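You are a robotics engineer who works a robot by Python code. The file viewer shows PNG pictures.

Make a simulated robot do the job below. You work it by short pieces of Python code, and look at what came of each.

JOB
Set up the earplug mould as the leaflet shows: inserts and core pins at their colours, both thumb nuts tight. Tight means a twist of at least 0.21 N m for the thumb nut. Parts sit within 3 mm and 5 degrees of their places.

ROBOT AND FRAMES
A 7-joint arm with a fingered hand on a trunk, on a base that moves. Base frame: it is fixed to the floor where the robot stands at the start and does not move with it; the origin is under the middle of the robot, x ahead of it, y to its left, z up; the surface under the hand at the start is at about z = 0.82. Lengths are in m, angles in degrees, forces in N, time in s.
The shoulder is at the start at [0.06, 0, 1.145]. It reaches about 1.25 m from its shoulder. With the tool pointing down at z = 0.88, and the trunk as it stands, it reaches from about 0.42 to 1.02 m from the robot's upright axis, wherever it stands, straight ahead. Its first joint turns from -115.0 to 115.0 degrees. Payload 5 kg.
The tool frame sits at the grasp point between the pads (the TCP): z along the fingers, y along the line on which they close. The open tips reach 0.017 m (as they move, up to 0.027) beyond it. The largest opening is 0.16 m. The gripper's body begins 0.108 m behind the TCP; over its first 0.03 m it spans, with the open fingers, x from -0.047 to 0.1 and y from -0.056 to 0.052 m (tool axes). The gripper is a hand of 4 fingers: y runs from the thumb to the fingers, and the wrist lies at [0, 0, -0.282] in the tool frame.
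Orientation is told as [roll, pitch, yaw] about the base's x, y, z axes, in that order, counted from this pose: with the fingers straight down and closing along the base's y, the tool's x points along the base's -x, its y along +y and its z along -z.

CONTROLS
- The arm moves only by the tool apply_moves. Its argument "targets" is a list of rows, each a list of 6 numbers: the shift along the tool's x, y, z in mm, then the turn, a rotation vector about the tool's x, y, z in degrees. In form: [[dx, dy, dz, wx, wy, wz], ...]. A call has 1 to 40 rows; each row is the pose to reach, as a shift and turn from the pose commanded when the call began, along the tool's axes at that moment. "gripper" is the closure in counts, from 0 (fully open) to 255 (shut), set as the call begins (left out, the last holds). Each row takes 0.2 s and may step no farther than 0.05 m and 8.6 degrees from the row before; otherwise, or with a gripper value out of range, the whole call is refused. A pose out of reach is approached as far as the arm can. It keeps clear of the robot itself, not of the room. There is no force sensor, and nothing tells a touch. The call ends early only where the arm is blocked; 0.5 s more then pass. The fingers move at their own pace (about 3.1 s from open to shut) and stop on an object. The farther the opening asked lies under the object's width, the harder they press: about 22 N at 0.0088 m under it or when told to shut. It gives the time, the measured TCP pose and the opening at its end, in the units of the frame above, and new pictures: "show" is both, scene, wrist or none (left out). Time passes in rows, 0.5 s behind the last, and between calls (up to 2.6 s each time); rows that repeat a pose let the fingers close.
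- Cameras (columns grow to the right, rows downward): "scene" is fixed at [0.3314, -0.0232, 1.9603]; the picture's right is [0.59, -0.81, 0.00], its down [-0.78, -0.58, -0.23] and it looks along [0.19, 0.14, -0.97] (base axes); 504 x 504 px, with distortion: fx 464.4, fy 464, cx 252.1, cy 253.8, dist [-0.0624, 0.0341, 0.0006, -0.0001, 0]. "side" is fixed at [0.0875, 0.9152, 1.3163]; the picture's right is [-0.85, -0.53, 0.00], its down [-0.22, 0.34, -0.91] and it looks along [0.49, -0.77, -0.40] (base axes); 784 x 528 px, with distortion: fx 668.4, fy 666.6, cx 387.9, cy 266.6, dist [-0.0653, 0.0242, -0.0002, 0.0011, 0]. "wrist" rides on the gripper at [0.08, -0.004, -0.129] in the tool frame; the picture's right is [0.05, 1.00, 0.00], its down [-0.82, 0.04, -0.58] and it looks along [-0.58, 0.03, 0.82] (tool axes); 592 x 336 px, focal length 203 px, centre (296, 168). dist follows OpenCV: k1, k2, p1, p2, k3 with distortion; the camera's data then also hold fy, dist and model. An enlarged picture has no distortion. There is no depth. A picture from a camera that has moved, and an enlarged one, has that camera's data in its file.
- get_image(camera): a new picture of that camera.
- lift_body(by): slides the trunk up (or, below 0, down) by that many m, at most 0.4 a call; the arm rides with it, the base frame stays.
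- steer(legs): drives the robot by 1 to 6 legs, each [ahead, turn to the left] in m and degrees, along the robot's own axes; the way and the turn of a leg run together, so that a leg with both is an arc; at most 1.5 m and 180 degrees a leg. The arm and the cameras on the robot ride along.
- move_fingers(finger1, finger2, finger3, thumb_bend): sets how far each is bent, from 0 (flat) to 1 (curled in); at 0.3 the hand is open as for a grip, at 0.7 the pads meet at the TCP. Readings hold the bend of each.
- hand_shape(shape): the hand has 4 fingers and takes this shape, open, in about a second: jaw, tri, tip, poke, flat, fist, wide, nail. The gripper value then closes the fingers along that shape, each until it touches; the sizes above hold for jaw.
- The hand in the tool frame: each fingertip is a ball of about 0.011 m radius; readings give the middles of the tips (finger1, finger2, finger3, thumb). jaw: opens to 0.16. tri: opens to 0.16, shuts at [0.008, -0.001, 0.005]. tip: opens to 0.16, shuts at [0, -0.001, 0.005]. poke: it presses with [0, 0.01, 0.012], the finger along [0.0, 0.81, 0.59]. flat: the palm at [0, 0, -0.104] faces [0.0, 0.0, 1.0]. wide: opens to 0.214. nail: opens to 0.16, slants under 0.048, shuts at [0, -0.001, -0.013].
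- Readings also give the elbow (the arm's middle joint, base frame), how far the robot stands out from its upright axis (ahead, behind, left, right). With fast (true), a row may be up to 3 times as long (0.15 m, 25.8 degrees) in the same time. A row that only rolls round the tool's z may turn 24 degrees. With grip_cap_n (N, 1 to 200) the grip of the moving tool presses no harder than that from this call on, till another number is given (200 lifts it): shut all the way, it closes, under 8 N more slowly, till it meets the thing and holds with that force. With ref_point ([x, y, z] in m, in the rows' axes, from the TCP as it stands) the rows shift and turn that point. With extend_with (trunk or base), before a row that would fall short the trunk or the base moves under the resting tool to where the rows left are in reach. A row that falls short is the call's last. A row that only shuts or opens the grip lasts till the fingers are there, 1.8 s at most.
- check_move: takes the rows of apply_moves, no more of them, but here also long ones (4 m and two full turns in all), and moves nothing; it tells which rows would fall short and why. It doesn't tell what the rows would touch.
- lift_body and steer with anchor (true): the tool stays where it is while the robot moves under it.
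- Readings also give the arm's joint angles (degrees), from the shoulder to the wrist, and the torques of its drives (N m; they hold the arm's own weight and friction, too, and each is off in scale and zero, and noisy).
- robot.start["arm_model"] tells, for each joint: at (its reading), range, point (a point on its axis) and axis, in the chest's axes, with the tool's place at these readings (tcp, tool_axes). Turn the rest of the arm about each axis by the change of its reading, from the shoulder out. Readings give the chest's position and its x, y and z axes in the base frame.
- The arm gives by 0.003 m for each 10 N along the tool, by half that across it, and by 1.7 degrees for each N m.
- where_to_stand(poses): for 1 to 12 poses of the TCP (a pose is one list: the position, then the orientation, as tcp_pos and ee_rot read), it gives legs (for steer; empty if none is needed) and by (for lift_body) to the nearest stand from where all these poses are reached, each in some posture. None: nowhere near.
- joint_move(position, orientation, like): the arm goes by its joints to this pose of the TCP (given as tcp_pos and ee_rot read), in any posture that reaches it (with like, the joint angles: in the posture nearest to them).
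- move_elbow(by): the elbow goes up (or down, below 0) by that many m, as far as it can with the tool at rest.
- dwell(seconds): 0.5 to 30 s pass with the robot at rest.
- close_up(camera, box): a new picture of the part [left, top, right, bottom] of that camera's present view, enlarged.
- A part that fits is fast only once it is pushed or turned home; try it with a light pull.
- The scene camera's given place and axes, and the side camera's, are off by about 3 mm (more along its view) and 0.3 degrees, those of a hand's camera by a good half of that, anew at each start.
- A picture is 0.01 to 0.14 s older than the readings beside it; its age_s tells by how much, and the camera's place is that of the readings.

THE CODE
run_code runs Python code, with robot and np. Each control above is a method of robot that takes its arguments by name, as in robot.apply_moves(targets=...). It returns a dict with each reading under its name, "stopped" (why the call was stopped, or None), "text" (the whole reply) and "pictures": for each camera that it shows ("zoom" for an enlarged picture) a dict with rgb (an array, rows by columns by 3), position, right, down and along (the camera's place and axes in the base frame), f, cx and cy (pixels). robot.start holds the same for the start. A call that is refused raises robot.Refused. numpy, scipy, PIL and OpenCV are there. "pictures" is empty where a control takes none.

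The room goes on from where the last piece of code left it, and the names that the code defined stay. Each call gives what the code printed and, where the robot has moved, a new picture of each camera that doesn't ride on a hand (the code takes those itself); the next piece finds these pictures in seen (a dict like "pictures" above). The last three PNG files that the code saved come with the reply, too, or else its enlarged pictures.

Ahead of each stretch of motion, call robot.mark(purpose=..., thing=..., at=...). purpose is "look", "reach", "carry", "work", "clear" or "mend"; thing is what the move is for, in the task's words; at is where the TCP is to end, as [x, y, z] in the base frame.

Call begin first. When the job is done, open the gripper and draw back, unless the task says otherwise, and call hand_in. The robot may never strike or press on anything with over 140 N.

Request:
begin()

```text
The code runs in /workdir/runs/start0.
time_s: 0.0
tcp_pos: [0.4611, 0.485, 1.1142]
ee_rot: [0.0, 0.0, 0.1]
grip_width: 0.1598
shape: jaw
bend: [0.3, 0.3, 0.3, 0.3]
fingertips: [[0.0293, 0.09, 0.0064], [0.0001, 0.0899, 0.0069], [-0.0298, 0.0903, 0.0072], [0.0001, -0.0919, 0.0044]]
joint angles: [-31.8, 21.6, 23.5, 101.1, -9.8, 59.3, -31.1]
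joint torques: [1.32, -26.54, 0.7, -12.98, 0.05, 0.01, 0.42]
elbow: [0.2387, 0.1346, 1.595]
trunk travel left (down, up): [-0.5, 0.49]
robot x, y, heading: [-0.0018, 0.0018, -0.2]
stands out: [0.524, 0.31, 0.587, 0.35]
chest position: [0.0002, 0.0003, 1.1457]
chest axes: [[1.0, 0.0, -0.0001], [0.0, 1.0, -0.0002], [0.0001, 0.0002, 1.0]]
at 0 s; pictures: scene, side
```

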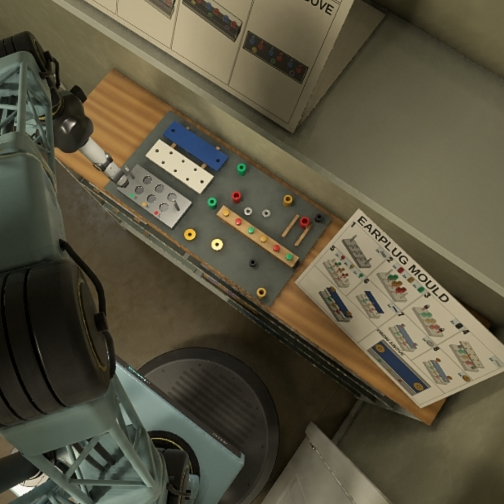

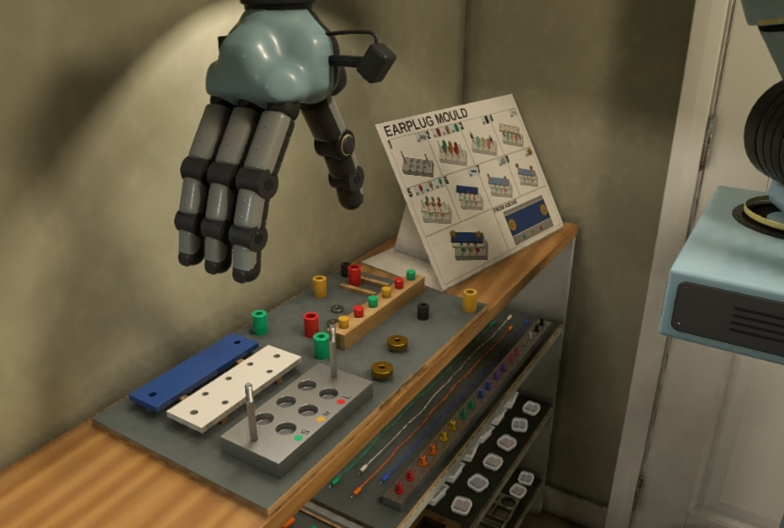

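```python
from PIL import Image
import cv2
def save(p,name):
    Image.fromarray(np.asarray(p['rgb']).astype(np.uint8)).save(name)
r=robot.close_up(camera='scene',box=[290,200,504,414])
save(r['pictures']['zoom'],'a.png')
print({k:(v if k!='rgb' else v.shape) for k,v in r['pictures']['zoom'].items()})
r=robot.close_up(camera='side',box=[370,85,570,295])
save(r['pictures']['zoom'],'b.png')
r=robot.close_up(camera='scene',box=[100,100,340,320])
save(r['pictures']['zoom'],'c.png')
print(robot.start.keys())
print(robot.start['arm_model'])
```

```text
{'position': array([ 0.3314, -0.0232,  1.9603]), 'right': array([ 0.591 , -0.8067,  0.    ]), 'down': array([-0.7849, -0.5751, -0.2307]), 'along': array([ 0.1861,  0.1364, -0.973 ]), 'f': 1067.9, 'cx': -87.4, 'cy': 126.9, 'age_s': 0.103, 'rgb': (504, 504, 3)}
dict_keys(['stopped', 'text', 'time_s', 'tcp_pos', 'ee_rot', 'grip_width', 'shape', 'bend', 'fingertips', 'joint angles', 'joint torques', 'elbow', 'trunk travel left (down, up)', 'robot x, y, heading', 'stands out', 'chest position', 'chest axes', 'pictures', 'arm_model'])
{'at': [-31.83, 21.6, 23.47, 101.13, -9.81, 59.28, -31.13], 'range': [[-112.0, 112.0], [-18.0, 155.0], [-147.0, 147.0], [2.0, 147.0], [-164.0, 164.0], [-115.0, 115.0], [-172.0, 172.0]], 'point': [[0.0599, -0.0002, -0.0999], [0.0599, -0.0003, 0.0001], [0.1068, 0.0288, 0.1393], [0.2383, 0.1306, 0.4497], [0.3214, 0.2539, 0.411], [0.4606, 0.4845, 0.251], [0.4606, 0.4846, 0.181]], 'axis': [[0.0001, 0.0002, -1.0], [-0.5274, 0.8496, 0.0002], [0.3127, 0.1939, 0.9298], [-0.7984, 0.584, 0.1467], [0.4445, 0.736, -0.5106], [-0.8559, 0.5171, 0.0002], [0.0, 0.0003, -1.0]], 'slides': [False, False, False, False, False, False, False], 'tcp': [0.4606, 0.4846, -0.0307], 'tool_axes': [[-1.0, 0.0, 0.0], [0.0, 1.0, 0.0003],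 [0.0, 0.0003, -1.0]]}
at 0 s; pictures: a.png, b.png, c.png
```

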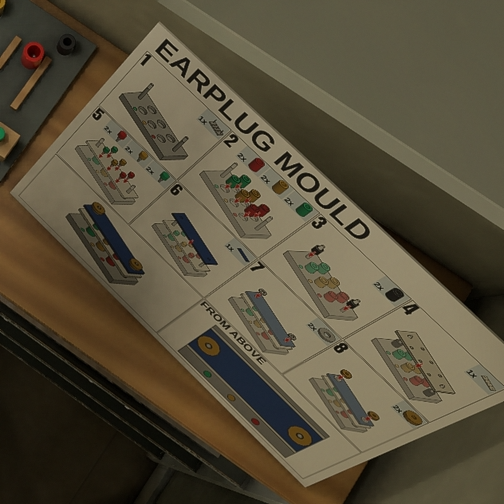

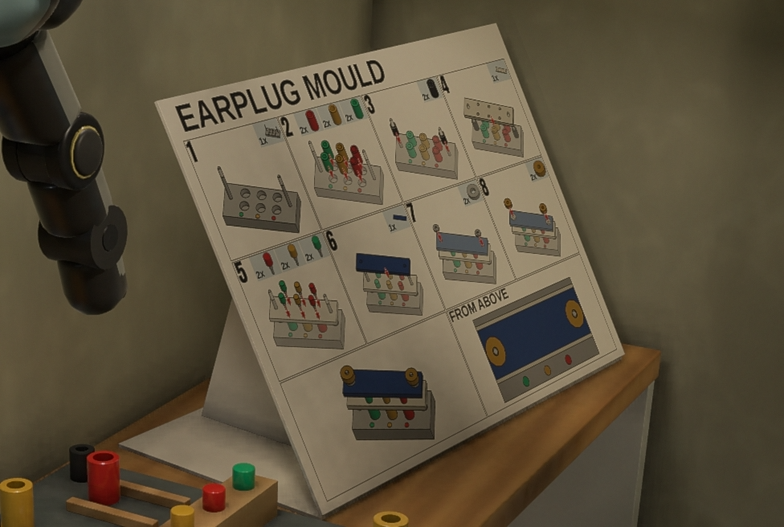

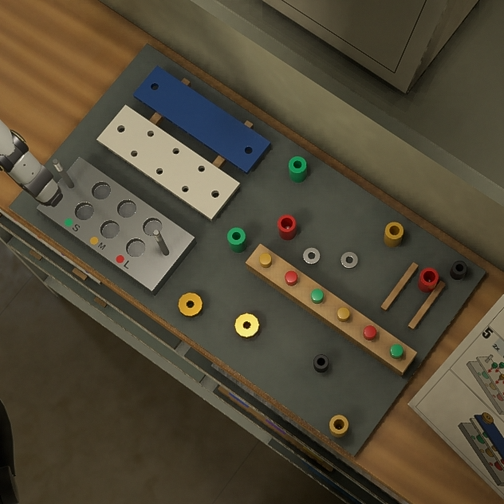

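```python
r=robot.close_up(camera='side',box=[378,110,478,185]); save(r['pictures']['zoom'],'a.png')
r=robot.close_up(camera='side',box=[455,100,555,175]); save(r['pictures']['zoom'],'b.png')
r=robot.close_up(camera='side',box=[400,160,500,235]); save(r['pictures']['zoom'],'c.png')
```

```text
at 0 s; pictures: a.png, b.png, c.png
```

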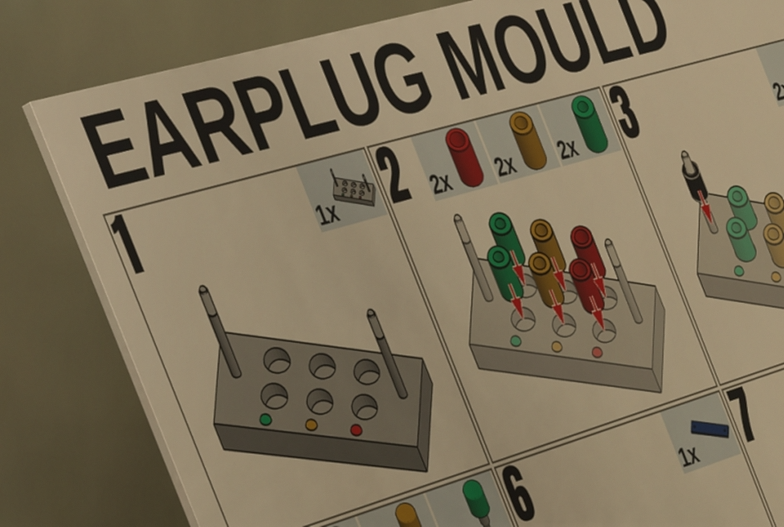

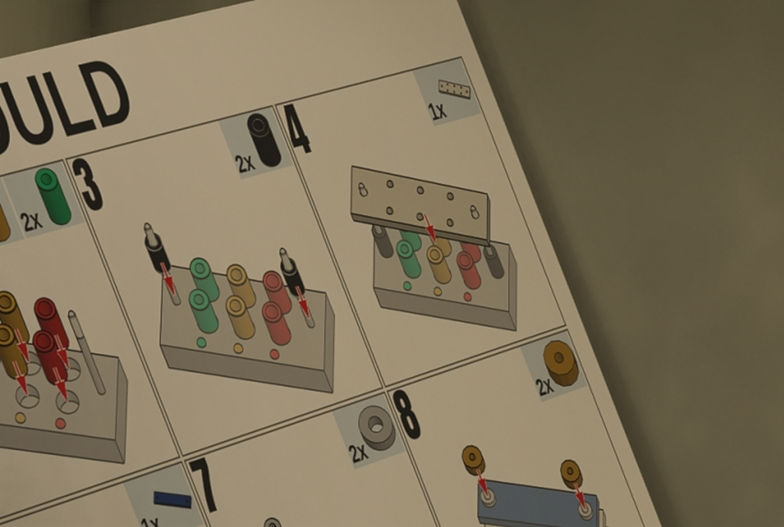

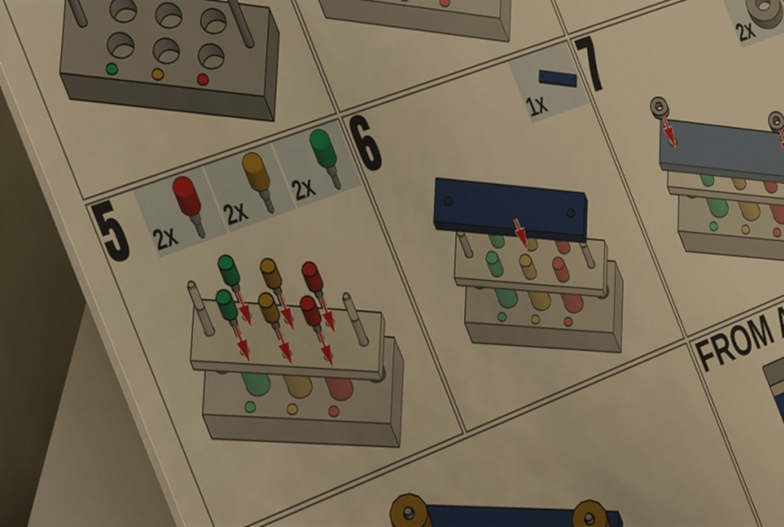

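```python
r=robot.close_up(camera='side',box=[470,140,570,215]); save(r['pictures']['zoom'],'a.png')
r=robot.close_up(camera='side',box=[430,190,570,280]); save(r['pictures']['zoom'],'b.png')
r=robot.close_up(camera='scene',box=[310,225,420,335]); save(r['pictures']['zoom'],'c.png')
```

```text
at 0 s; pictures: a.png, b.png, c.png
```

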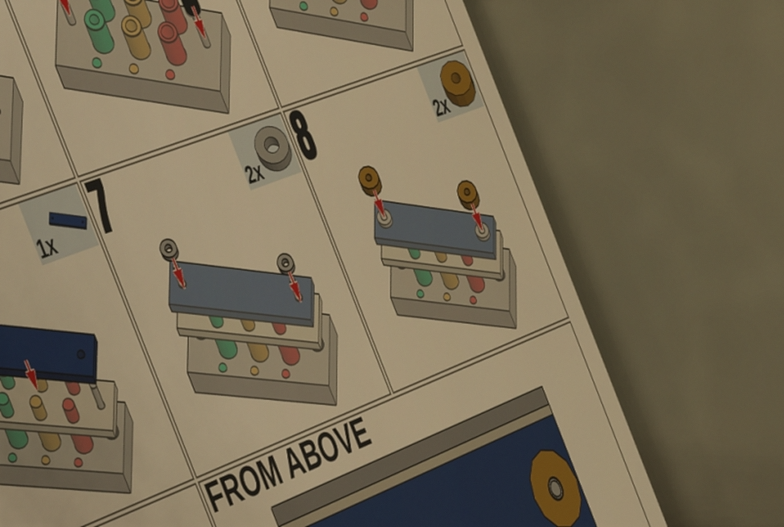

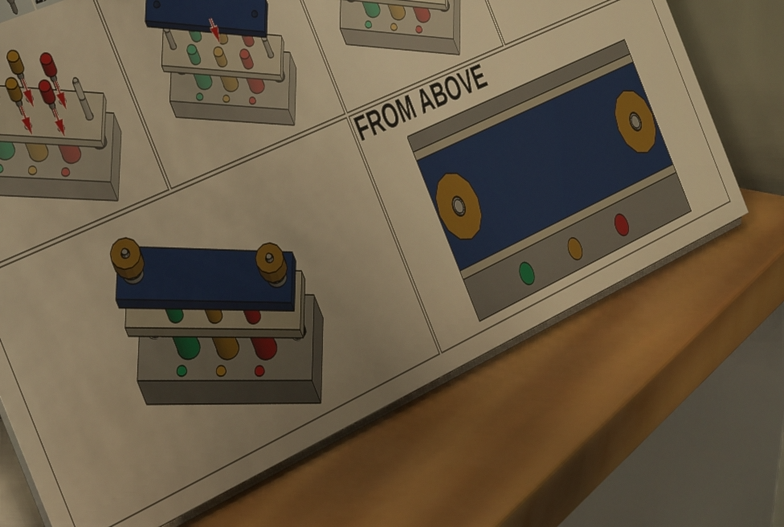

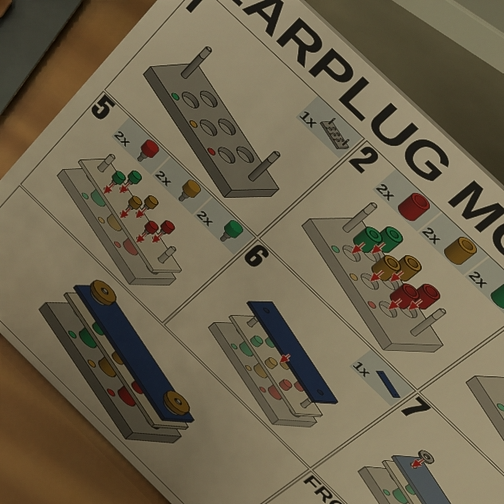

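```python
Z={}
def zoom(cam,box,name=None):
    r=robot.close_up(camera=cam,box=box); p=r['pictures']['zoom']
    if name: save(p,name)
    return p
Z['s1']=zoom('side',[205,310,385,480],'a.png')
Z['s2']=zoom('side',[290,250,490,385],'b.png')
Z['s3']=zoom('side',[110,300,330,450],'c.png')
for k in Z: print(k,{a:b for a,b in Z[k].items() if a!='rgb'})
```

```text
s1 {'position': array([0.0875, 0.9152, 1.3163]), 'right': array([-0.8458, -0.5336,  0.    ]), 'down': array([-0.2159,  0.3422, -0.9145]), 'along': array([ 0.488 , -0.7734, -0.4046]), 'f': 2036.0, 'cx': 678.4, 'cy': -132.7, 'age_s': 0.104}
s2 {'position': array([0.0875, 0.9152, 1.3163]), 'right': array([-0.8458, -0.5336,  0.    ]), 'down': array([-0.2159,  0.3422, -0.9145]), 'along': array([ 0.488 , -0.7734, -0.4046]), 'f': 2592.1, 'cx': 384.0, 'cy': 64.5, 'age_s': 0.104}
s3 {'position': array([0.0875, 0.9152, 1.3163]), 'right': array([-0.8458, -0.5336,  0.    ]), 'down': array([-0.2159,  0.3422, -0.9145]), 'along': array([ 0.488 , -0.7734, -0.4046]), 'f': 2295.0, 'cx': 976.6, 'cy': -115.0, 'age_s': 0.104}
at 0 s; pictures: a.png, b.png, c.png
```

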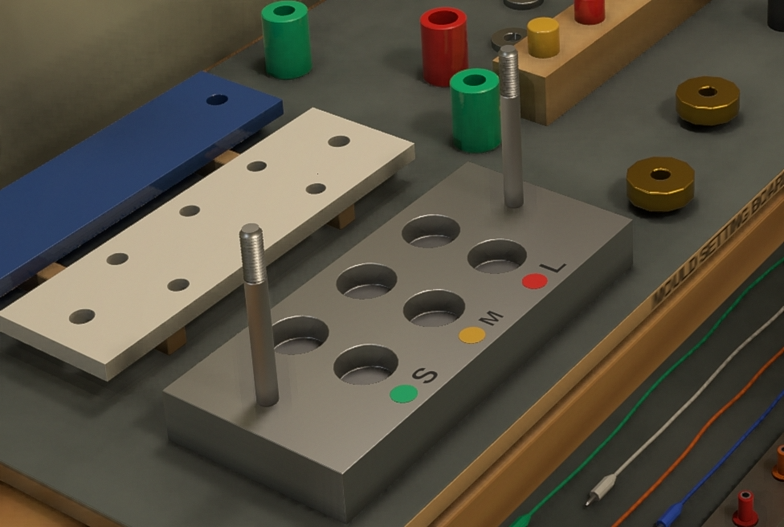

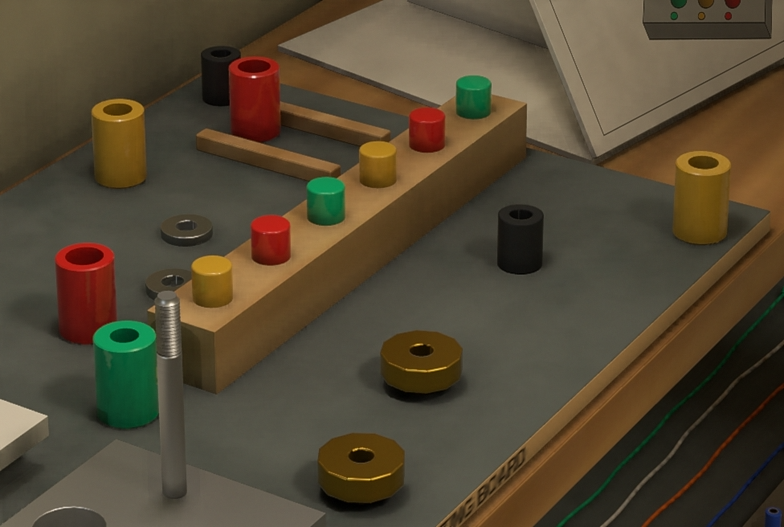

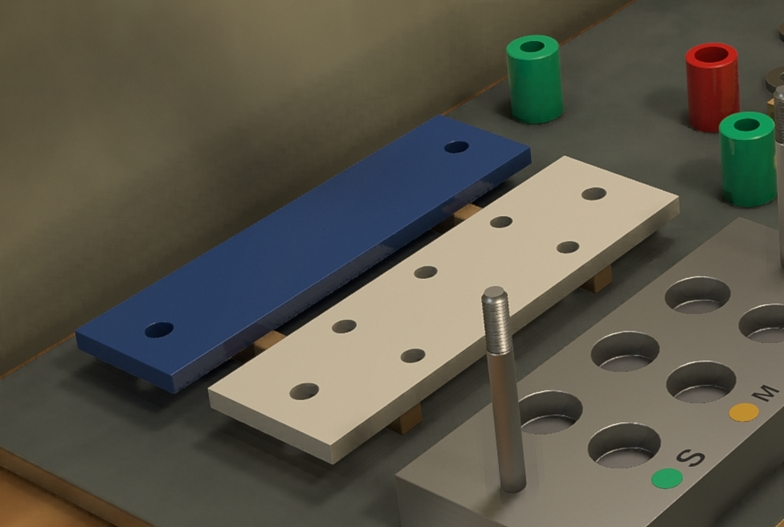

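```python
Z['c1']=zoom('scene',[110,150,200,240],'a.png')
Z['c2']=zoom('scene',[180,155,290,265],'b.png')
Z['c3']=zoom('scene',[235,185,345,305],'c.png')
for k in Z: print(k,{a:b for a,b in Z[k].items() if a!='rgb'})
```

```text
s1 {'position': array([0.0875, 0.9152, 1.3163]), 'right': array([-0.8458, -0.5336,  0.    ]), 'down': array([-0.2159,  0.3422, -0.9145]), 'along': array([ 0.488 , -0.7734, -0.4046]), 'f': 2036.0, 'cx': 678.4, 'cy': -132.7, 'age_s': 0.104}
s2 {'position': array([0.0875, 0.9152, 1.3163]), 'right': array([-0.8458, -0.5336,  0.    ]), 'down': array([-0.2159,  0.3422, -0.9145]), 'along': array([ 0.488 , -0.7734, -0.4046]), 'f': 2592.1, 'cx': 384.0, 'cy': 64.5, 'age_s': 0.104}
s3 {'position': array([0.0875, 0.9152, 1.3163]), 'right': array([-0.8458, -0.5336,  0.    ]), 'down': array([-0.2159,  0.3422, -0.9145]), 'along': array([ 0.488 , -0.7734, -0.4046]), 'f': 2295.0, 'cx': 976.6, 'cy': -115.0, 'age_s': 0.104}
c1 {'position': array([ 0.3314, -0.0232,  1.9603]), 'right': array([ 0.591 , -0.8067,  0.    ]), 'down': array([-0.7849, -0.5751, -0.2307]), 'along': array([ 0.1861,  0.1364, -0.973 ]), 'f': 2564.7, 'cx': 791.7, 'cy': 579.4, 'age_s': 0.103}
c2 {'position': array([ 0.3314, -0.0232,  1.9603]), 'right': array([ 0.591 , -0.8067,  0.    ]), 'down': array([-0.7849, -0.5751, -0.2307]), 'along': array([ 0.1861,  0.1364, -0.973 ]), 'f': 2117.4, 'cx': 330.1, 'cy': 452.7, 'age_s': 0.103}
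c3 {'position': array([ 0.3314, -0.0232,  1.9603]), 'right': array([ 0.591 , -0.8067,  0.    ]), 'down': array([-0.7849, -0.5751, -0.2307]), 'along': array([ 0.1861,  0.1364, -0.973 ]), 'f': 1942.2, 'cx': 92.7, 'cy': 289.1, 'age_s': 0.103}
at 0 s; pictures: a.png, b.png, c.png
```

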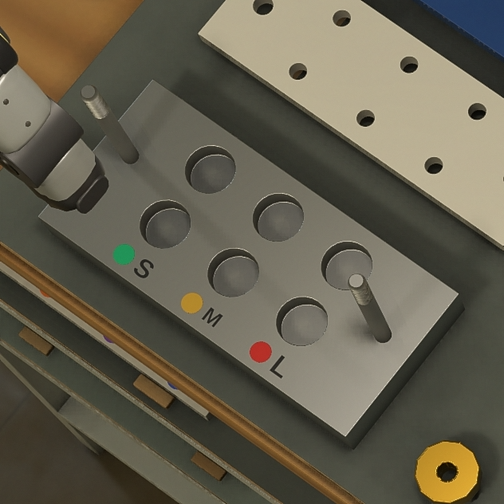

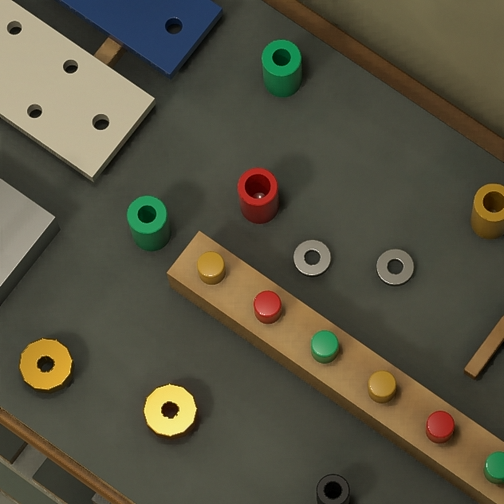

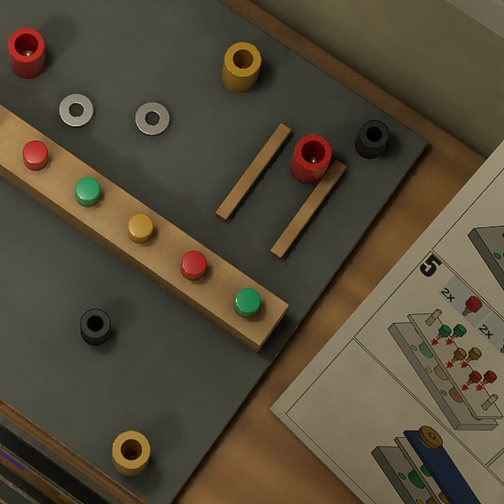

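```python
from scipy.spatial.transform import Rotation as Rot
from scipy.optimize import least_squares
from PIL import ImageDraw
np.set_printoptions(precision=4,suppress=True,linewidth=160)
print({k:{a:b for a,b in v.items() if a!='rgb'} for k,v in robot.start['pictures'].items()})
def camR(p):
    R=np.array([p['right'],p['down'],p['along']],float)
    u,s,vt=np.linalg.svd(R); return u@vt
def proj(p,X):
    X=np.atleast_2d(X); c=(X-np.array(p['position']))@camR(p).T
    return np.squeeze(np.c_[p['f']*c[:,0]/c[:,2]+p['cx'],p['f']*c[:,1]/c[:,2]+p['cy']])
def ray(p,uv):
    d=camR(p).T@np.array([(uv[0]-p['cx'])/p['f'],(uv[1]-p['cy'])/p['f'],1]); return np.array(p['position'],float),d/np.linalg.norm(d)
def onz(p,uv,z):
    o,d=ray(p,uv); return o+d*(z-o[2])/d[2]
def tri(obs):
    A=np.zeros((3,3));b=np.zeros(3);rs=[]
    for p,uv in obs:
        o,d=ray(p,uv);M=np.eye(3)-np.outer(d,d);A+=M;b+=M@o;rs.append((o,M))
    X=np.linalg.solve(A,b); return X,[np.linalg.norm(M@(X-o)) for o,M in rs]
print(tri([(Z['c1'],(357,283)),(Z['s1'],(508,48))]))
print(tri([(Z['c1'],(88,93)),(Z['s1'],(250,229))]))
print(tri([(Z['c1'],(124,254)),(Z['s1'],(403,394))]))
print(tri([(Z['c1'],(192,302)),(Z['s1'],(472,335))]))
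print(tri([(Z['c1'],(260,351)),(Z['s1'],(534,281))]))
print(tri([(Z['c1'],(447,471)),(Z['s1'],(660,174))]))
print(tri([(Z['c2'],(312,257)),(Z['s2'],(172,281))]))
print(tri([(Z['c2'],(395,266)),(Z['s2'],(186,226))]))
print(tri([(Z['c3'],(131,452)),(Z['s2'],(703,162))]))
print(tri([(Z['c3'],(374,133)),(Z['s2'],(221,54))]))
```

```text
{'scene': {'position': array([ 0.3314, -0.0232,  1.9603]), 'right': array([ 0.591 , -0.8067,  0.    ]), 'down': array([-0.7849, -0.5751, -0.2307]), 'along': array([ 0.1861,  0.1364, -0.973 ]), 'f': 464.4, 'cx': 252.1, 'cy': 253.8, 'fy': 464.0, 'dist': array([-0.0624,  0.0341,  0.0006, -0.0001,  0.    ]), 'model': 'radial', 'age_s': 0.103}, 'wrist': {'position': array([0.3814, 0.4811, 1.2435]), 'right': array([-0.0515,  0.9987, -0.0002]), 'down': array([0.8154, 0.0422, 0.5773]), 'along': array([ 0.5765,  0.0295, -0.8165]), 'f': 202.9, 'cx': 296.0, 'cy': 168.0, 'age_s': 0.131}, 'side': {'position': array([0.0875, 0.9152, 1.3163]), 'right': array([-0.8458, -0.5336,  0.    ]), 'down': array([-0.2159,  0.3422, -0.9145]), 'along': array([ 0.488 , -0.7734, -0.4046]), 'f': 668.4, 'cx': 387.9, 'cy': 266.6, 'fy': 666.6, 'dist': array([-0.0653,  0.0242, -0.0002,  0.0011,  0.    ]), 'model': 'radial', 'age_s': 0.104}}
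(array([0.525 , 0.3491, 0.9225]), [np.float64(0.0001004024460143701), np.float64(0.00010040244601437665)])
(array([0.5241, 0.498 , 0.9222]), [np.float64(0.0003740692923829717), np.float64(0.0003740692923828277)])
(array([0.4858, 0.4697, 0.85  ]), [np.float64(0.0007637518125085068), np.float64(0.0007637518125086091)])
(array([0.486 , 0.4296, 0.8503]), [np.float64(0.0010161094915730011), np.float64(0.0010161094915727923)])
(array([0.4862, 0.3898, 0.8505]), [np.float64(0.0008519166087620293), np.float64(0.0008519166087619461)])
(array([0.493 , 0.2887, 0.8424]), [np.float64(0.0007729999493184381), np.float64(0.0007729999493186391)])
(array([0.6313, 0.2092, 0.8321]), [np.float64(0.00083482447151049), np.float64(0.0008348244715102968)])
(array([0.6544, 0.1686, 0.8319]), [np.float64(0.000922349660300705), np.float64(0.0009223496603008958)])
(array([0.4777, 0.0569, 0.8603]), [np.float64(0.00011051861310304866), np.float64(0.00011051861310301287)])
(array([0.7197, 0.0527, 0.8499]), [np.float64(0.0012676895978598265), np.float64(0.0012676895978595984)])
at 0 s; pictures: none, as the robot has not moved
```

```python
r=robot.get_image(camera='wrist'); W0=r['pictures']['wrist']
Image.fromarray(W0['rgb']).resize((1184,672),Image.LANCZOS).save('a.png')
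print(r['text'])
Z['h1']=zoom('side',[160,130,390,290],'b.png')
Z['h2']=zoom('scene',[40,90,150,200],'c.png')
```

```text
taken
at 0 s; pictures: a.png, b.png, c.png
```

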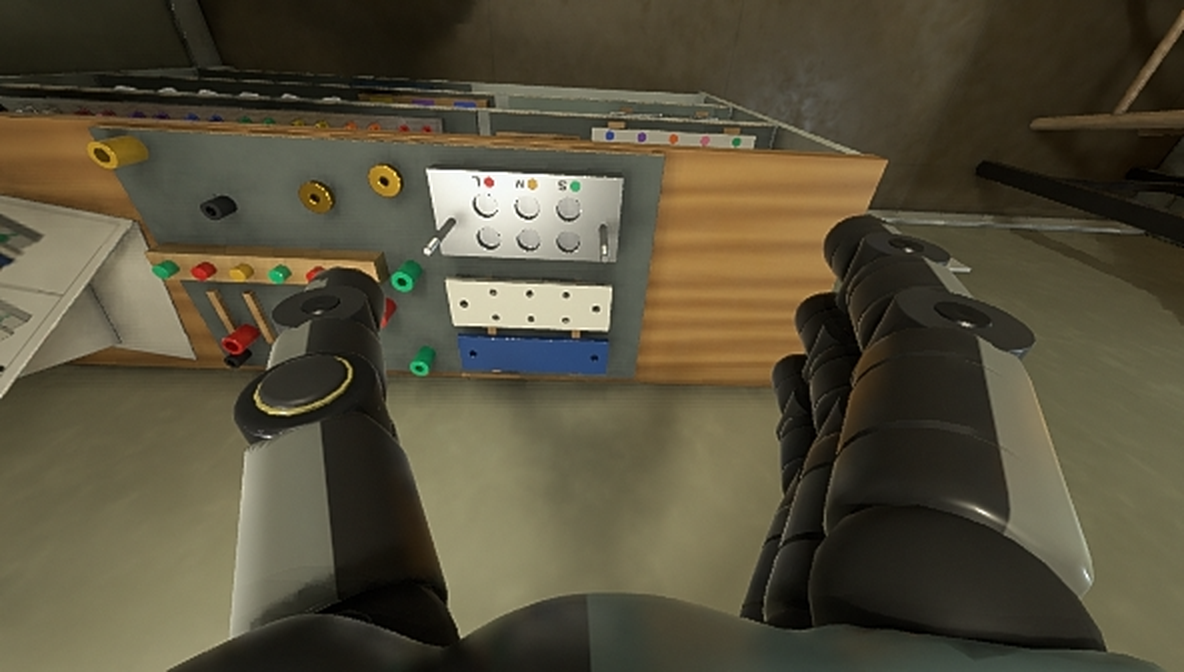

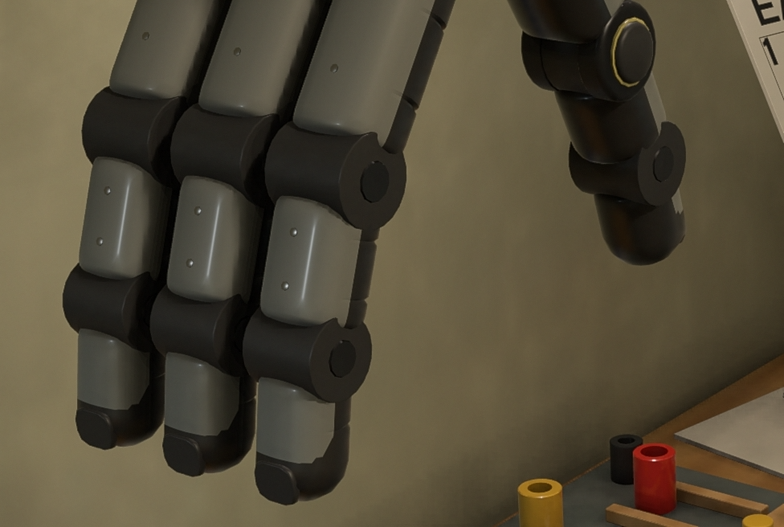

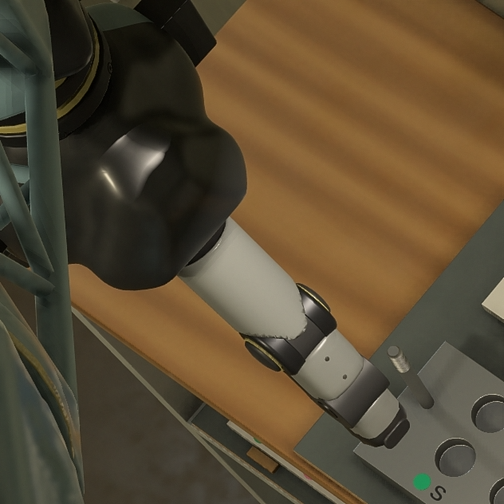

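```python
Z['w1']=zoom('wrist',[206,78,320,142],'a.png')
Z['w2']=zoom('wrist',[206,130,320,194],'b.png')
Z['w3']=zoom('wrist',[35,55,235,190],'c.png')
for k in ['w1','w2','w3']: print(k,{a:(b if a!='rgb' else b.shape) for a,b in Z[k].items()})
sc=robot.start['pictures']['scene']
for uv in [(110,68),(84,97),(440,424)]:
    print(onz(sc,uv,0.82))
```

```text
w1 {'position': array([0.3814, 0.4811, 1.2435]), 'right': array([-0.0515,  0.9987, -0.0002]), 'down': array([0.8154, 0.0422, 0.5773]), 'along': array([ 0.5765,  0.0295, -0.8165]), 'f': 1053.6, 'cx': 467.4, 'cy': 469.2, 'age_s': 0.131, 'rgb': (336, 592, 3)}
w2 {'position': array([0.3814, 0.4811, 1.2435]), 'right': array([-0.0515,  0.9987, -0.0002]), 'down': array([0.8154, 0.0422, 0.5773]), 'along': array([ 0.5765,  0.0295, -0.8165]), 'f': 1053.6, 'cx': 467.4, 'cy': 199.2, 'age_s': 0.131, 'rgb': (336, 592, 3)}
w3 {'position': array([0.3814, 0.4811, 1.2435]), 'right': array([-0.0515,  0.9987, -0.0002]), 'down': array([0.8154, 0.0422, 0.5773]), 'along': array([ 0.5765,  0.0295, -0.8165]), 'f': 505.0, 'cx': 696.7, 'cy': 281.2, 'age_s': 0.131, 'rgb': (336, 592, 3)}
[0.7448 0.7708 0.82  ]
[0.6336 0.7698 0.82  ]
[ 0.4797 -0.4553  0.82  ]
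at 0 s; pictures: a.png, b.png, c.png
```

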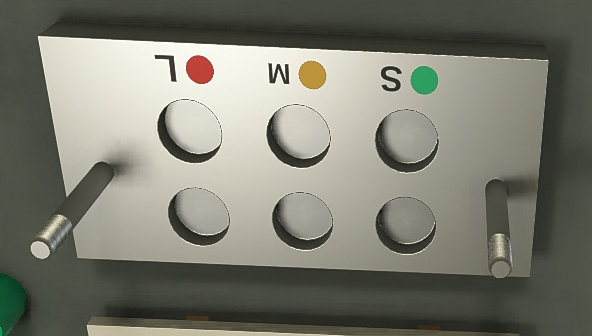

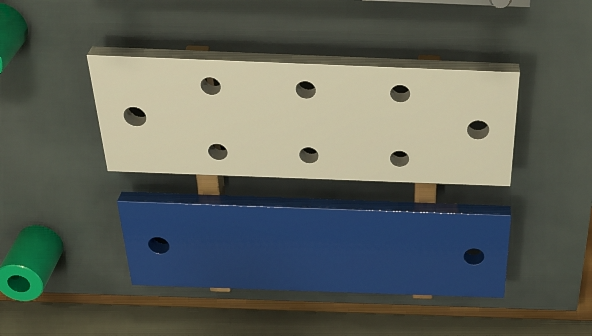

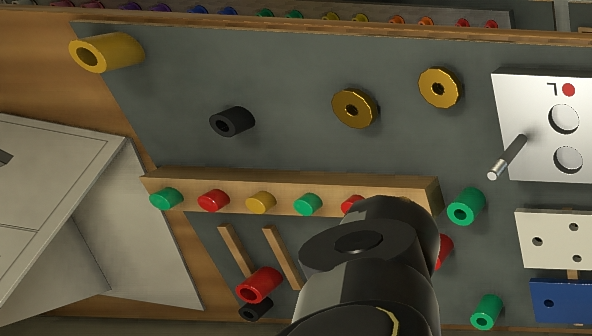

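```python
from scipy.ndimage import map_coordinates, gaussian_filter
FULL={'scene':robot.start['pictures']['scene'],'side':robot.start['pictures']['side']}
SIZE={'scene':(504,504),'side':(784,528),'wrist':(592,336)}
def fullproj(p,X):
    c=(np.asarray(X)-np.array(p['position']))@camR(p).T; x,y=c[0]/c[2],c[1]/c[2]
    if 'dist' in p:
        k1,k2,p1,p2,k3=p['dist'];r2=x*x+y*y;s=1+k1*r2+k2*r2*r2
        x,y=x*s+2*p1*x*y+p2*(r2+2*x*x),y*s+p1*(r2+2*y*y)+2*p2*x*y
    return np.array([p['f']*x+p['cx'],p.get('fy',p['f'])*y+p['cy']])
def zat(cam,X,k=6,name=None,pw=None):
    if cam=='wrist':
        p=pw if pw is not None else robot.get_image(camera='wrist')['pictures']['wrist']
    else: p=FULL[cam]
    u,v=fullproj(p,X);W,H=SIZE[cam];w,h=W/k,H/k
    l=int(round(np.clip(u-w/2,0,W-w)));t=int(round(np.clip(v-h/2,0,H-h)))
    return zoom(cam,[l,t,min(W,l+int(round(w))),min(H,t+int(round(h)))],name)
def fitc(p,X0,R0,srch=4,n=72,arc=None,iters=3,fixR=False,sig=0.7):
    img=gaussian_filter(p['rgb'].astype(float),(sig,sig,0))
    X=np.array(X0,float);R=R0
    th=np.linspace(0,2*np.pi,n,endpoint=False) if arc is None else np.radians(np.linspace(arc[0],arc[1],n))
    cs=np.c_[np.cos(th),np.sin(th),0*th]; ts=np.c_[-np.sin(th),np.cos(th),0*th]
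    for it in range(iters):
        P=proj(p,X+R*cs);T=proj(p,X+R*cs+1e-5*ts)-P;T/=np.linalg.norm(T,axis=1)[:,None];N=np.c_[T[:,1],-T[:,0]]
        s=np.arange(-srch,srch+.01,.25) if it==0 else np.arange(-min(srch,2),min(srch,2)+.01,.125)
        Q=P[:,None]+s[None,:,None]*N[:,None]
        v=np.stack([map_coordinates(img[...,c],[Q[...,1]-PIXOFF,Q[...,0]-PIXOFF],order=3 if False else 1,mode='nearest') for c in range(3)],-1)
        g=np.linalg.norm(np.gradient(v,s,axis=1),axis=-1); g=gaussian_filter(g,(0,0.5/(s[1]-s[0])))
        j=g.argmax(1);w=g.max(1);E=P+s[j][:,None]*N;w=np.minimum(w/np.median(w),1)
        def res(q):
            return w*np.sum((proj(p,np.r_[q[:2],X[2]]+(R if fixR else q[2])*cs)-E)*N,1)
        o=least_squares(res,np.r_[X[:2],R],loss='cauchy',f_scale=0.4,x_scale=1e-3);X[:2]=o.x[:2]
        if not fixR:R=o.x[2]
    return X,R,proj(p,X),np.median(abs(o.fun))
PIXOFF=0.5
def draw(p,circ,name=None,sc=2,pts=()):
    im=Image.fromarray(p['rgb']).resize((p['rgb'].shape[1]*sc,p['rgb'].shape[0]*sc),Image.BICUBIC);d=ImageDraw.Draw(im)
    th=np.linspace(0,2*np.pi,40)
    for X,R in circ:
        P=(proj(p,np.array(X)+R*np.c_[np.cos(th),np.sin(th),0*th])+0.5-PIXOFF)*sc
        for q in P: d.point([tuple(q)],fill=(255,0,255)); d.point([(q[0]+1,q[1])],fill=(255,0,255))
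    for X in pts:
        q=(proj(p,X)+0.5-PIXOFF)*sc; d.line([q[0]-4,q[1],q[0]+4,q[1]],fill=(0,255,255)); d.line([q[0],q[1]-4,q[0],q[1]+4],fill=(0,255,255))
    if name: im.save(name)
    return im
feat={
'dG':{'c1':(124,254),'s1':(403,394),'w1':(424,80),'R':.005},
'dY':{'c1':(192,302),'s1':(472,335),'w1':(312,75),'R':.005},
'dR':{'c1':(260,351),'s1':(534,281),'w1':(200,70),'R':.005},
'hG0':{'c1':(165,224),'s1':(366,364),'w1':(406,141),'R':.0115},
'hY0':{'c1':(233,272),'s1':(434,307),'w1':(298,136),'R':.0115},
'hR0':{'c1':(302,320),'s1':(497,256),'w1':(190,131),'R':.0115},
'hG1':{'c1':(210,169),'s1':(298,334),'w1':(405,225),'R':.0115},
'hY1':{'c1':(278,217),'s1':(367,281),'w1':(302,221),'R':.0115},
'hR1':{'c1':(347,265),'s1':(431,231),'w1':(198,216),'R':.0115},
'stL':{'c1':(88,93),'s1':(250,229),'w1':(501,269),'R':.003},
'stR':{'c1':(357,283),'s1':(508,48),'w1':(40,249),'R':.003},
}
OB={}
for n,f in feat.items():
    ob=[]
    for k in f:
        if k=='R':continue
        z=0.922 if n.startswith('st') else 0.85
        X,R,uv,e=fitc(Z[k],onz(Z[k],f[k],z),f['R'],srch=3)
        ob.append((Z[k],uv));print(n,k,X,round(R*1e3,2),round(e,2))
    OB[n]=ob; X,e=tri(ob);print('   ->',X,np.array(e)*1e3)
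```

```text
dG c1 [0.4863 0.47   0.85  ] 4.95 0.01
dG s1 [0.4847 0.4694 0.85  ] 5.02 0.12
dG w1 [0.4876 0.4708 0.85  ] 5.01 0.11
   -> [0.4862 0.47   0.85  ] [0.0883 1.5713 1.5099]
dY c1 [0.4865 0.43   0.85  ] 4.9 0.02
dY s1 [0.4851 0.4291 0.85  ] 4.89 0.01
dY w1 [0.4878 0.4304 0.85  ] 5.01 0.12
   -> [0.4864 0.4298 0.8502] [0.1299 1.521  1.4193]
dR c1 [0.4868 0.3899 0.85  ] 4.97 0.01
dR s1 [0.4853 0.3892 0.85  ] 4.97 0.12
dR w1 [0.488  0.3899 0.85  ] 4.99 0.11
   -> [0.4867 0.3896 0.8501] [0.2663 1.4455 1.2933]
hG0 c1 [0.5087 0.464  0.85  ] 11.64 0.13
hG0 s1 [0.5069 0.4639 0.85  ] 11.64 0.12
hG0 w1 [0.5101 0.4649 0.85  ] 11.84 0.13
   -> [0.5088 0.4641 0.8498] [0.0116 1.5591 1.5592]
hY0 c1 [0.509  0.4238 0.85  ] 11.71 0.11
hY0 s1 [0.5072 0.4238 0.85  ] 11.64 0.12
hY0 w1 [0.5104 0.4245 0.85  ] 11.9 0.13
   -> [0.5091 0.4238 0.8497] [0.0966 1.4863 1.48  ]
hR0 c1 [0.5092 0.3837 0.85  ] 11.77 0.09
hR0 s1 [0.5075 0.3837 0.85  ] 11.62 0.13
hR0 w1 [0.5106 0.3841 0.85  ] 11.92 0.12
   -> [0.5093 0.3836 0.8497] [0.2062 1.425  1.4047]
hG1 c1 [0.5419 0.4643 0.85  ] 11.65 0.13
hG1 s1 [0.5398 0.4639 0.85  ] 11.46 0.13
hG1 w1 [0.5434 0.4651 0.85  ] 11.84 0.13
   -> [0.5418 0.4643 0.85  ] [0.0419 1.7652 1.7256]
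hY1 c1 [0.5421 0.4241 0.85  ] 11.7 0.1
hY1 s1 [0.5402 0.4241 0.85  ] 11.62 0.13
hY1 w1 [0.5437 0.4247 0.85  ] 11.88 0.11
   -> [0.5422 0.4241 0.8498] [0.1202 1.5701 1.5944]
hR1 c1 [0.5423 0.384  0.85  ] 11.73 0.12
hR1 s1 [0.5405 0.384  0.85  ] 11.59 0.14
hR1 w1 [0.5439 0.3843 0.85  ] 11.92 0.1
   -> [0.5424 0.3839 0.8498] [0.2201 1.5153 1.5238]
stL c1 [0.5249 0.4987 0.922 ] 2.93 0.1
stL s1 [0.5242 0.4973 0.922 ] 2.96 0.09
stL w1 [0.5274 0.4995 0.922 ] 3.03 0.13
   -> [0.5251 0.4984 0.923 ] [0.3728 1.6196 1.9902]
stR c1 [0.5258 0.3502 0.922 ] 2.93 0.06
stR s1 [0.5251 0.3487 0.922 ] 3.1 0.16
stR w1 [0.5283 0.3492 0.922 ] 3.04 0.12
   -> [0.526  0.3496 0.9229] [0.4554 1.4535 1.7255]
at 0 s; pictures: none, as the robot has not moved
```

```python
parts={
'gA':(('c2',(147,214)),('s2',(125,336)),.0112),
'gB':(('c2',(281,58)),('s3',(532,47)),.0112),
'rA':(('c2',(257,188)),('s2',(85,255)),.0112),
'rB':(('c3',(312,153)),('s2',(254,66)),.0112),
'yA':(('c3',(131,452)),('s2',(703,162)),.0112),
'yB':(('c3',(242,61)),('s2',(118,109)),.0112),
'kA':(('c3',(95,324)),('s2',(520,214)),.009),
'kB':(('c3',(374,134)),('s2',(221,54)),.009),
'w1':(('c2',(312,257)),('s2',(172,281)),.01),
'w2':(('c2',(395,266)),('s2',(186,226)),.01),
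'n1':(('c2',(46,364)),('s2',(361,455)),.014),
'n2':(('c2',(170,410)),('s2',(421,350)),.014),
'pY1':(('c2',(210,265)),('s2',(212,265)),.007),
'pR1':(('c2',(267,304)),('s2',(270,223)),.007),
'pG1':(('c2',(325,344)),('s2',(325,186)),.007),
'pY2':(('c2',(382,384)),('s2',(378,149)),.007),
'pR2':(('c2',(440,425)),('s2',(427,115)),.007),
'pG2':(('c3',(248,300)),('s2',(473,83)),.007),
}
P0={};ZZ={};tiles=[]
for n,(a,b,R) in parts.items():
    X,e=tri([(Z[a[0]],a[1]),(Z[b[0]],b[1])]);P0[n]=X
    row=[]
    for cam in ['scene','side']:
        p=zat(cam,X);ZZ[n,cam]=p
        Xc=onz(p,proj(p,onz(Z[a[0]] if cam=='scene' else Z[b[0]],a[1] if cam=='scene' else b[1],X[2])),X[2])
        Xf,Rf,uv,er=fitc(p,Xc,R,srch=4 if cam=='scene' else 3)
        OB.setdefault(n,[]).append((p,uv))
        im=draw(p,[(Xf,Rf)]); u,v=uv*2; row.append(im.crop((u-100,v-70,u+100,v+130)))
        print(n,cam,Xf,round(Rf*1e3,2),round(er,2))
    X,e=tri(OB[n]);print('   ->',X,np.array(e)*1e3)
    tiles.append(row)
M=Image.new('RGB',(1200,1200))
for i,row in enumerate(tiles):
    for j,t in enumerate(row): M.paste(t,(((i%3)*2+j)*200,(i//3)*200))
M.save('a.png')
```

```text
gA scene [0.5907 0.2915 0.8599] 10.88 0.12
gA side [0.589  0.2914 0.8599] 11.07 0.13
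   -> [0.5901 0.2912 0.8597] [0.7394 0.7394]
gB scene [0.7087 0.2871 0.8598] 10.93 0.1
gB side [0.7064 0.2871 0.8598] 11.05 0.14
   -> [0.708  0.2866 0.8596] [0.8862 0.8862]
rA scene [0.6395 0.2521 0.8604] 10.91 0.11
rA side [0.637  0.2531 0.8604] 11.03 0.16
   -> [0.639  0.2519 0.8596] [0.8447 0.8447]
rB scene [0.686  0.075  0.8603] 10.95 0.11
rB side [0.6837 0.0759 0.8603] 11.09 0.28
   -> [0.6854 0.0747 0.8597] [0.754 0.754]
yA scene [0.4787 0.0575 0.8603] 10.85 0.12
yA side [0.4772 0.058  0.8603] 11.05 0.23
   -> [0.4782 0.0573 0.8598] [0.6163 0.6163]
yB scene [0.7089 0.1419 0.8602] 10.95 0.12
yB side [0.7065 0.1429 0.8602] 11.07 0.21
   -> [0.7084 0.1417 0.8595] [0.7682 0.7682]
kA scene [0.5279 0.1193 0.8503] 8.68 0.24
kA side [0.5262 0.1191 0.8503] 9.02 0.14
   -> [0.5272 0.119  0.8502] [0.7583 0.7583]
kB scene [0.7206 0.0529 0.8498] 8.82 0.26
kB side [0.7185 0.0525 0.8498] 9.0 0.14
   -> [0.7196 0.0525 0.8498] [0.9501 0.9501]
w1 scene [0.6318 0.2093 0.8321] 10.36 0.1
w1 side [0.6293 0.2094 0.8321] 10.72 0.26
   -> [0.6309 0.2089 0.8317] [1.0101 1.0101]
w2 scene [0.655  0.1688 0.8319] 10.39 0.1
w2 side [0.6529 0.1688 0.8319] 10.46 0.18
   -> [0.6542 0.1684 0.8316] [0.8497 0.8497]
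n1 scene [0.4934 0.2889 0.8422] 14.2 0.27
n1 side [0.4917 0.2889 0.8422] 14.66 0.36
   -> [0.4927 0.2887 0.842 ] [0.7497 0.7497]
n2 scene [0.5129 0.2181 0.8422] 14.09 0.24
n2 side [0.5112 0.2183 0.8422] 14.69 0.34
   -> [0.5123 0.2179 0.8419] [0.7634 0.7634]
pY1 scene [0.5867 0.2443 0.8678] 7.1 0.12
pY1 side [0.585  0.2442 0.8678] 7.43 0.26
   -> [0.586  0.2439 0.8677] [0.7565 0.7565]
pR1 scene [0.5871 0.2062 0.8682] 7.08 0.13
pR1 side [0.5849 0.2067 0.8682] 7.39 0.38
   -> [0.5864 0.2059 0.8677] [0.8546 0.8546]
pG1 scene [0.5876 0.1683 0.8673] 7.12 0.19
pG1 side [0.5861 0.167  0.8673] 7.47 0.33
   -> [0.5866 0.1678 0.8678] [0.8941 0.8941]
pY2 scene [0.5874 0.1298 0.8679] 7.02 0.13
pY2 side [0.5857 0.13   0.8679] 7.52 0.34
   -> [0.5868 0.1296 0.8676] [0.6721 0.6721]
pR2 scene [0.5879 0.0918 0.8677] 7.16 0.15
pR2 side [0.586  0.0919 0.8677] 7.43 0.35
   -> [0.5872 0.0914 0.8675] [0.8221 0.8221]
pG2 scene [0.588  0.0538 0.8675] 7.28 0.12
pG2 side [0.5866 0.0533 0.8675] 7.45 0.22
   -> [0.5873 0.0535 0.8676] [0.7494 0.7494]
at 0 s; pictures: a.png
```

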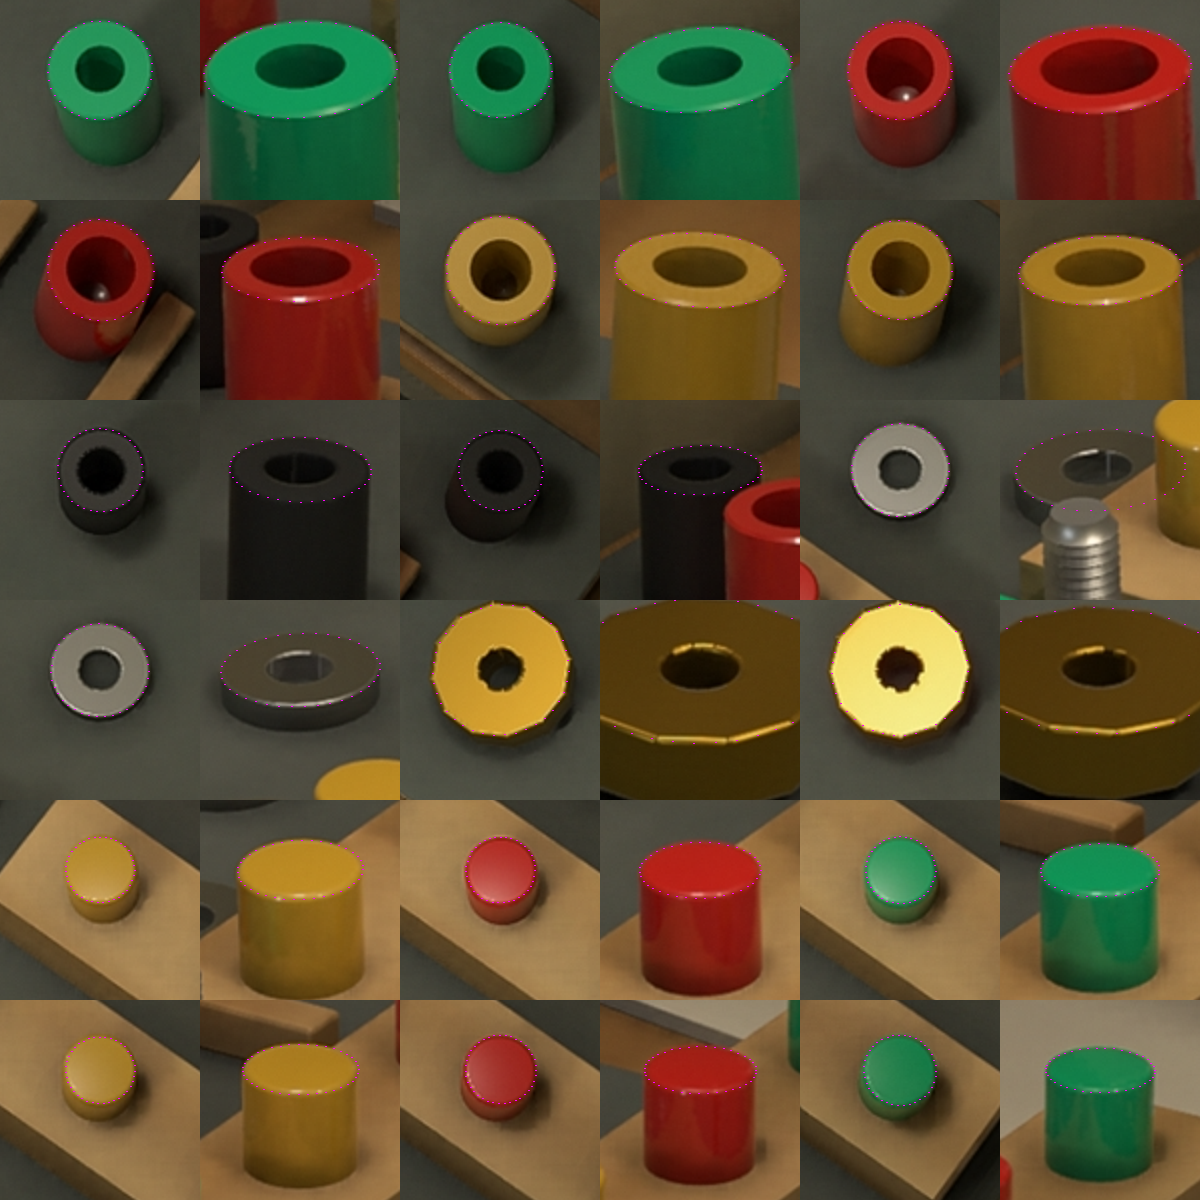

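```python
p=zat('side',[0.525,0.498,0.895],name='a.png');ZZ['stL']=p
p2=zat('side',[0.50,0.26,0.84],name='b.png');ZZ['nuts']=p2
p3=zoom('scene',[0,0,504,504]);Image.fromarray(p3['rgb']).resize((1008,1008),Image.BICUBIC).save('c.png');ZZ['scfull']=p3
```

```text
at 0 s; pictures: a.png, b.png, c.png
```

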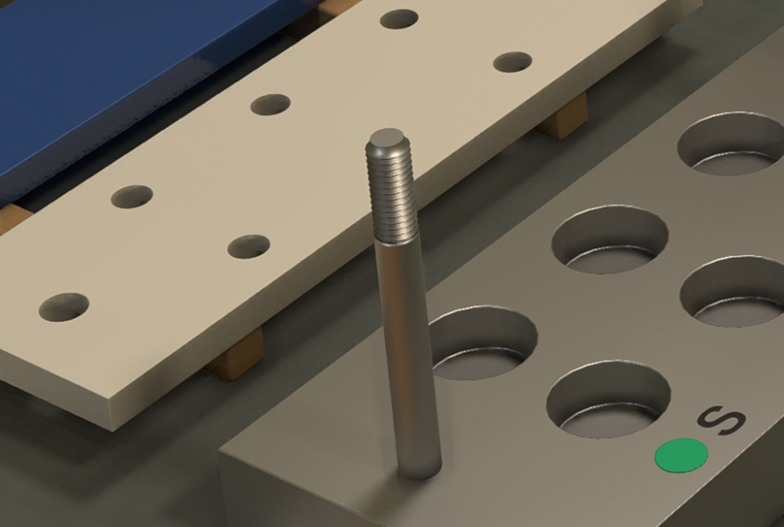

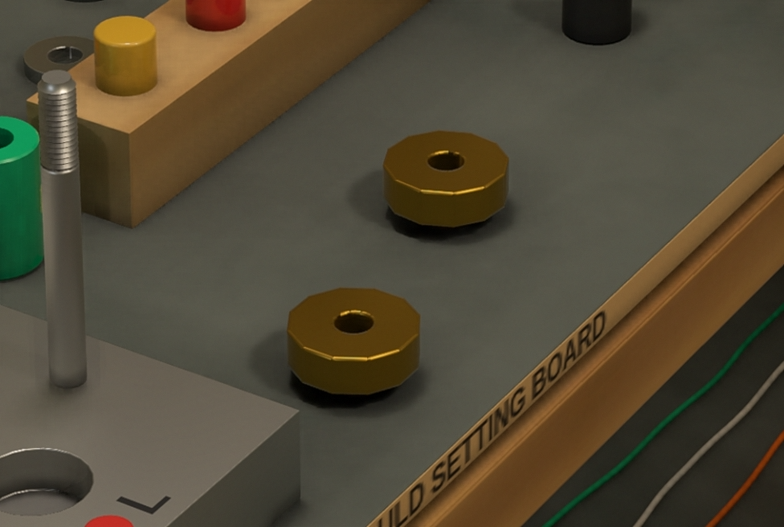

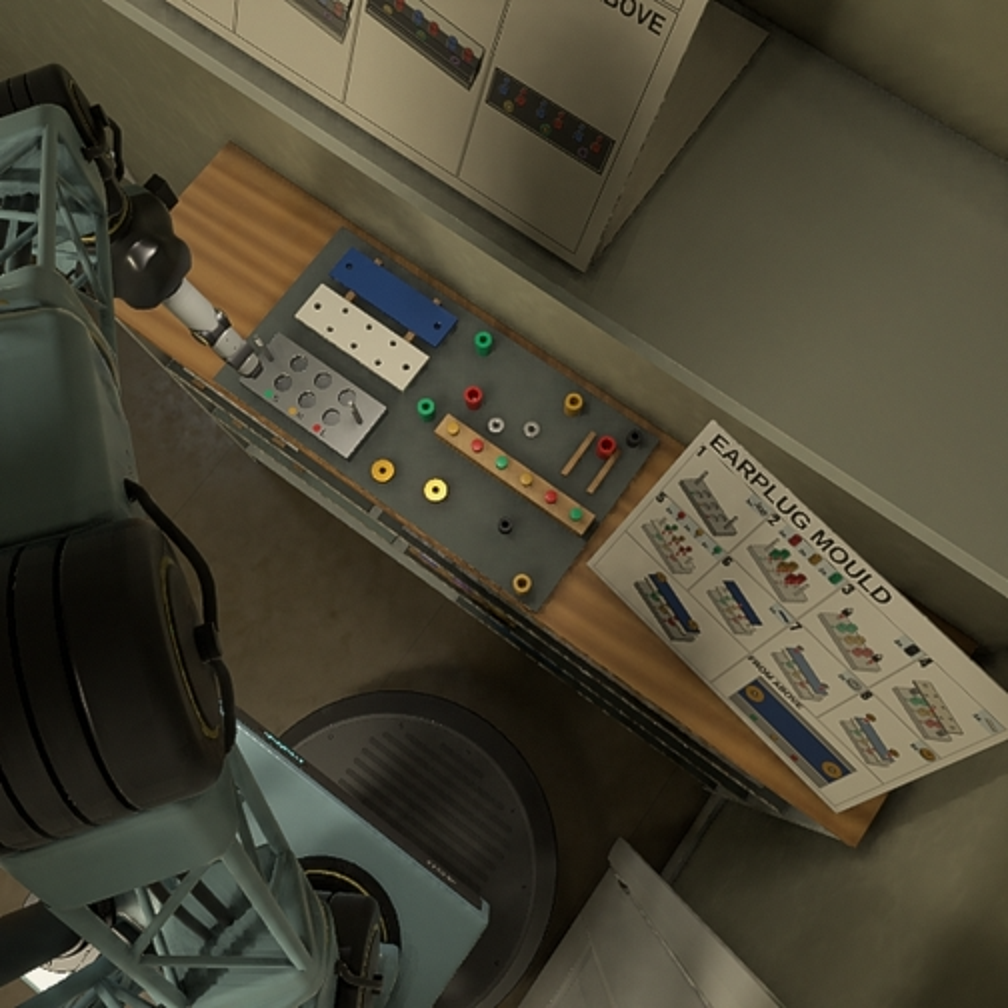

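```python
Z['w4']=zoom('wrist',[400,60,592,200],'a.png')
Z['s4']=zoom('side',[380,0,784,300],'b.png')
Z['c4']=zoom('scene',[135,108,240,213],'c.png')
p=ZZ['scfull']
for uv in [(230,142),(660,432),(980,650),(860,845),(120,320)]: print('table',onz(p,np.array(uv)/2,0.818))
for x in [0.75,0.76,0.77,0.78,0.8]:
    out=[]
    for uv in [(100,0),(560,300),(1008,595)]:
        o,d=ray(p,np.array(uv)/2); out.append(o+d*(x-o[0])/d[0])
    print(x,out)
```

```text
table [0.7534 0.774  0.818 ]
table [0.7558 0.0315 0.818 ]
table [ 0.7549 -0.4517  0.818 ]
table [ 0.4678 -0.4499  0.818 ]
table [0.453  0.7162 0.818 ]
0.75 [array([0.75  , 0.922 , 0.9884]), array([0.75  , 0.2038, 1.0059]), array([ 0.75  , -0.3737,  1.014 ])]
0.76 [array([0.76  , 0.9446, 0.9652]), array([0.76  , 0.2093, 0.9832]), array([ 0.76  , -0.382 ,  0.9914])]
0.77 [array([0.77  , 0.9672, 0.942 ]), array([0.77  , 0.2147, 0.9604]), array([ 0.77  , -0.3904,  0.9688])]
0.78 [array([0.78  , 0.9897, 0.9188]), array([0.78  , 0.2201, 0.9376]), array([ 0.78  , -0.3988,  0.9462])]
0.8 [array([0.8   , 1.0349, 0.8723]), array([0.8  , 0.231, 0.892]), array([ 0.8   , -0.4155,  0.901 ])]
at 0 s; pictures: a.png, b.png, c.png
```

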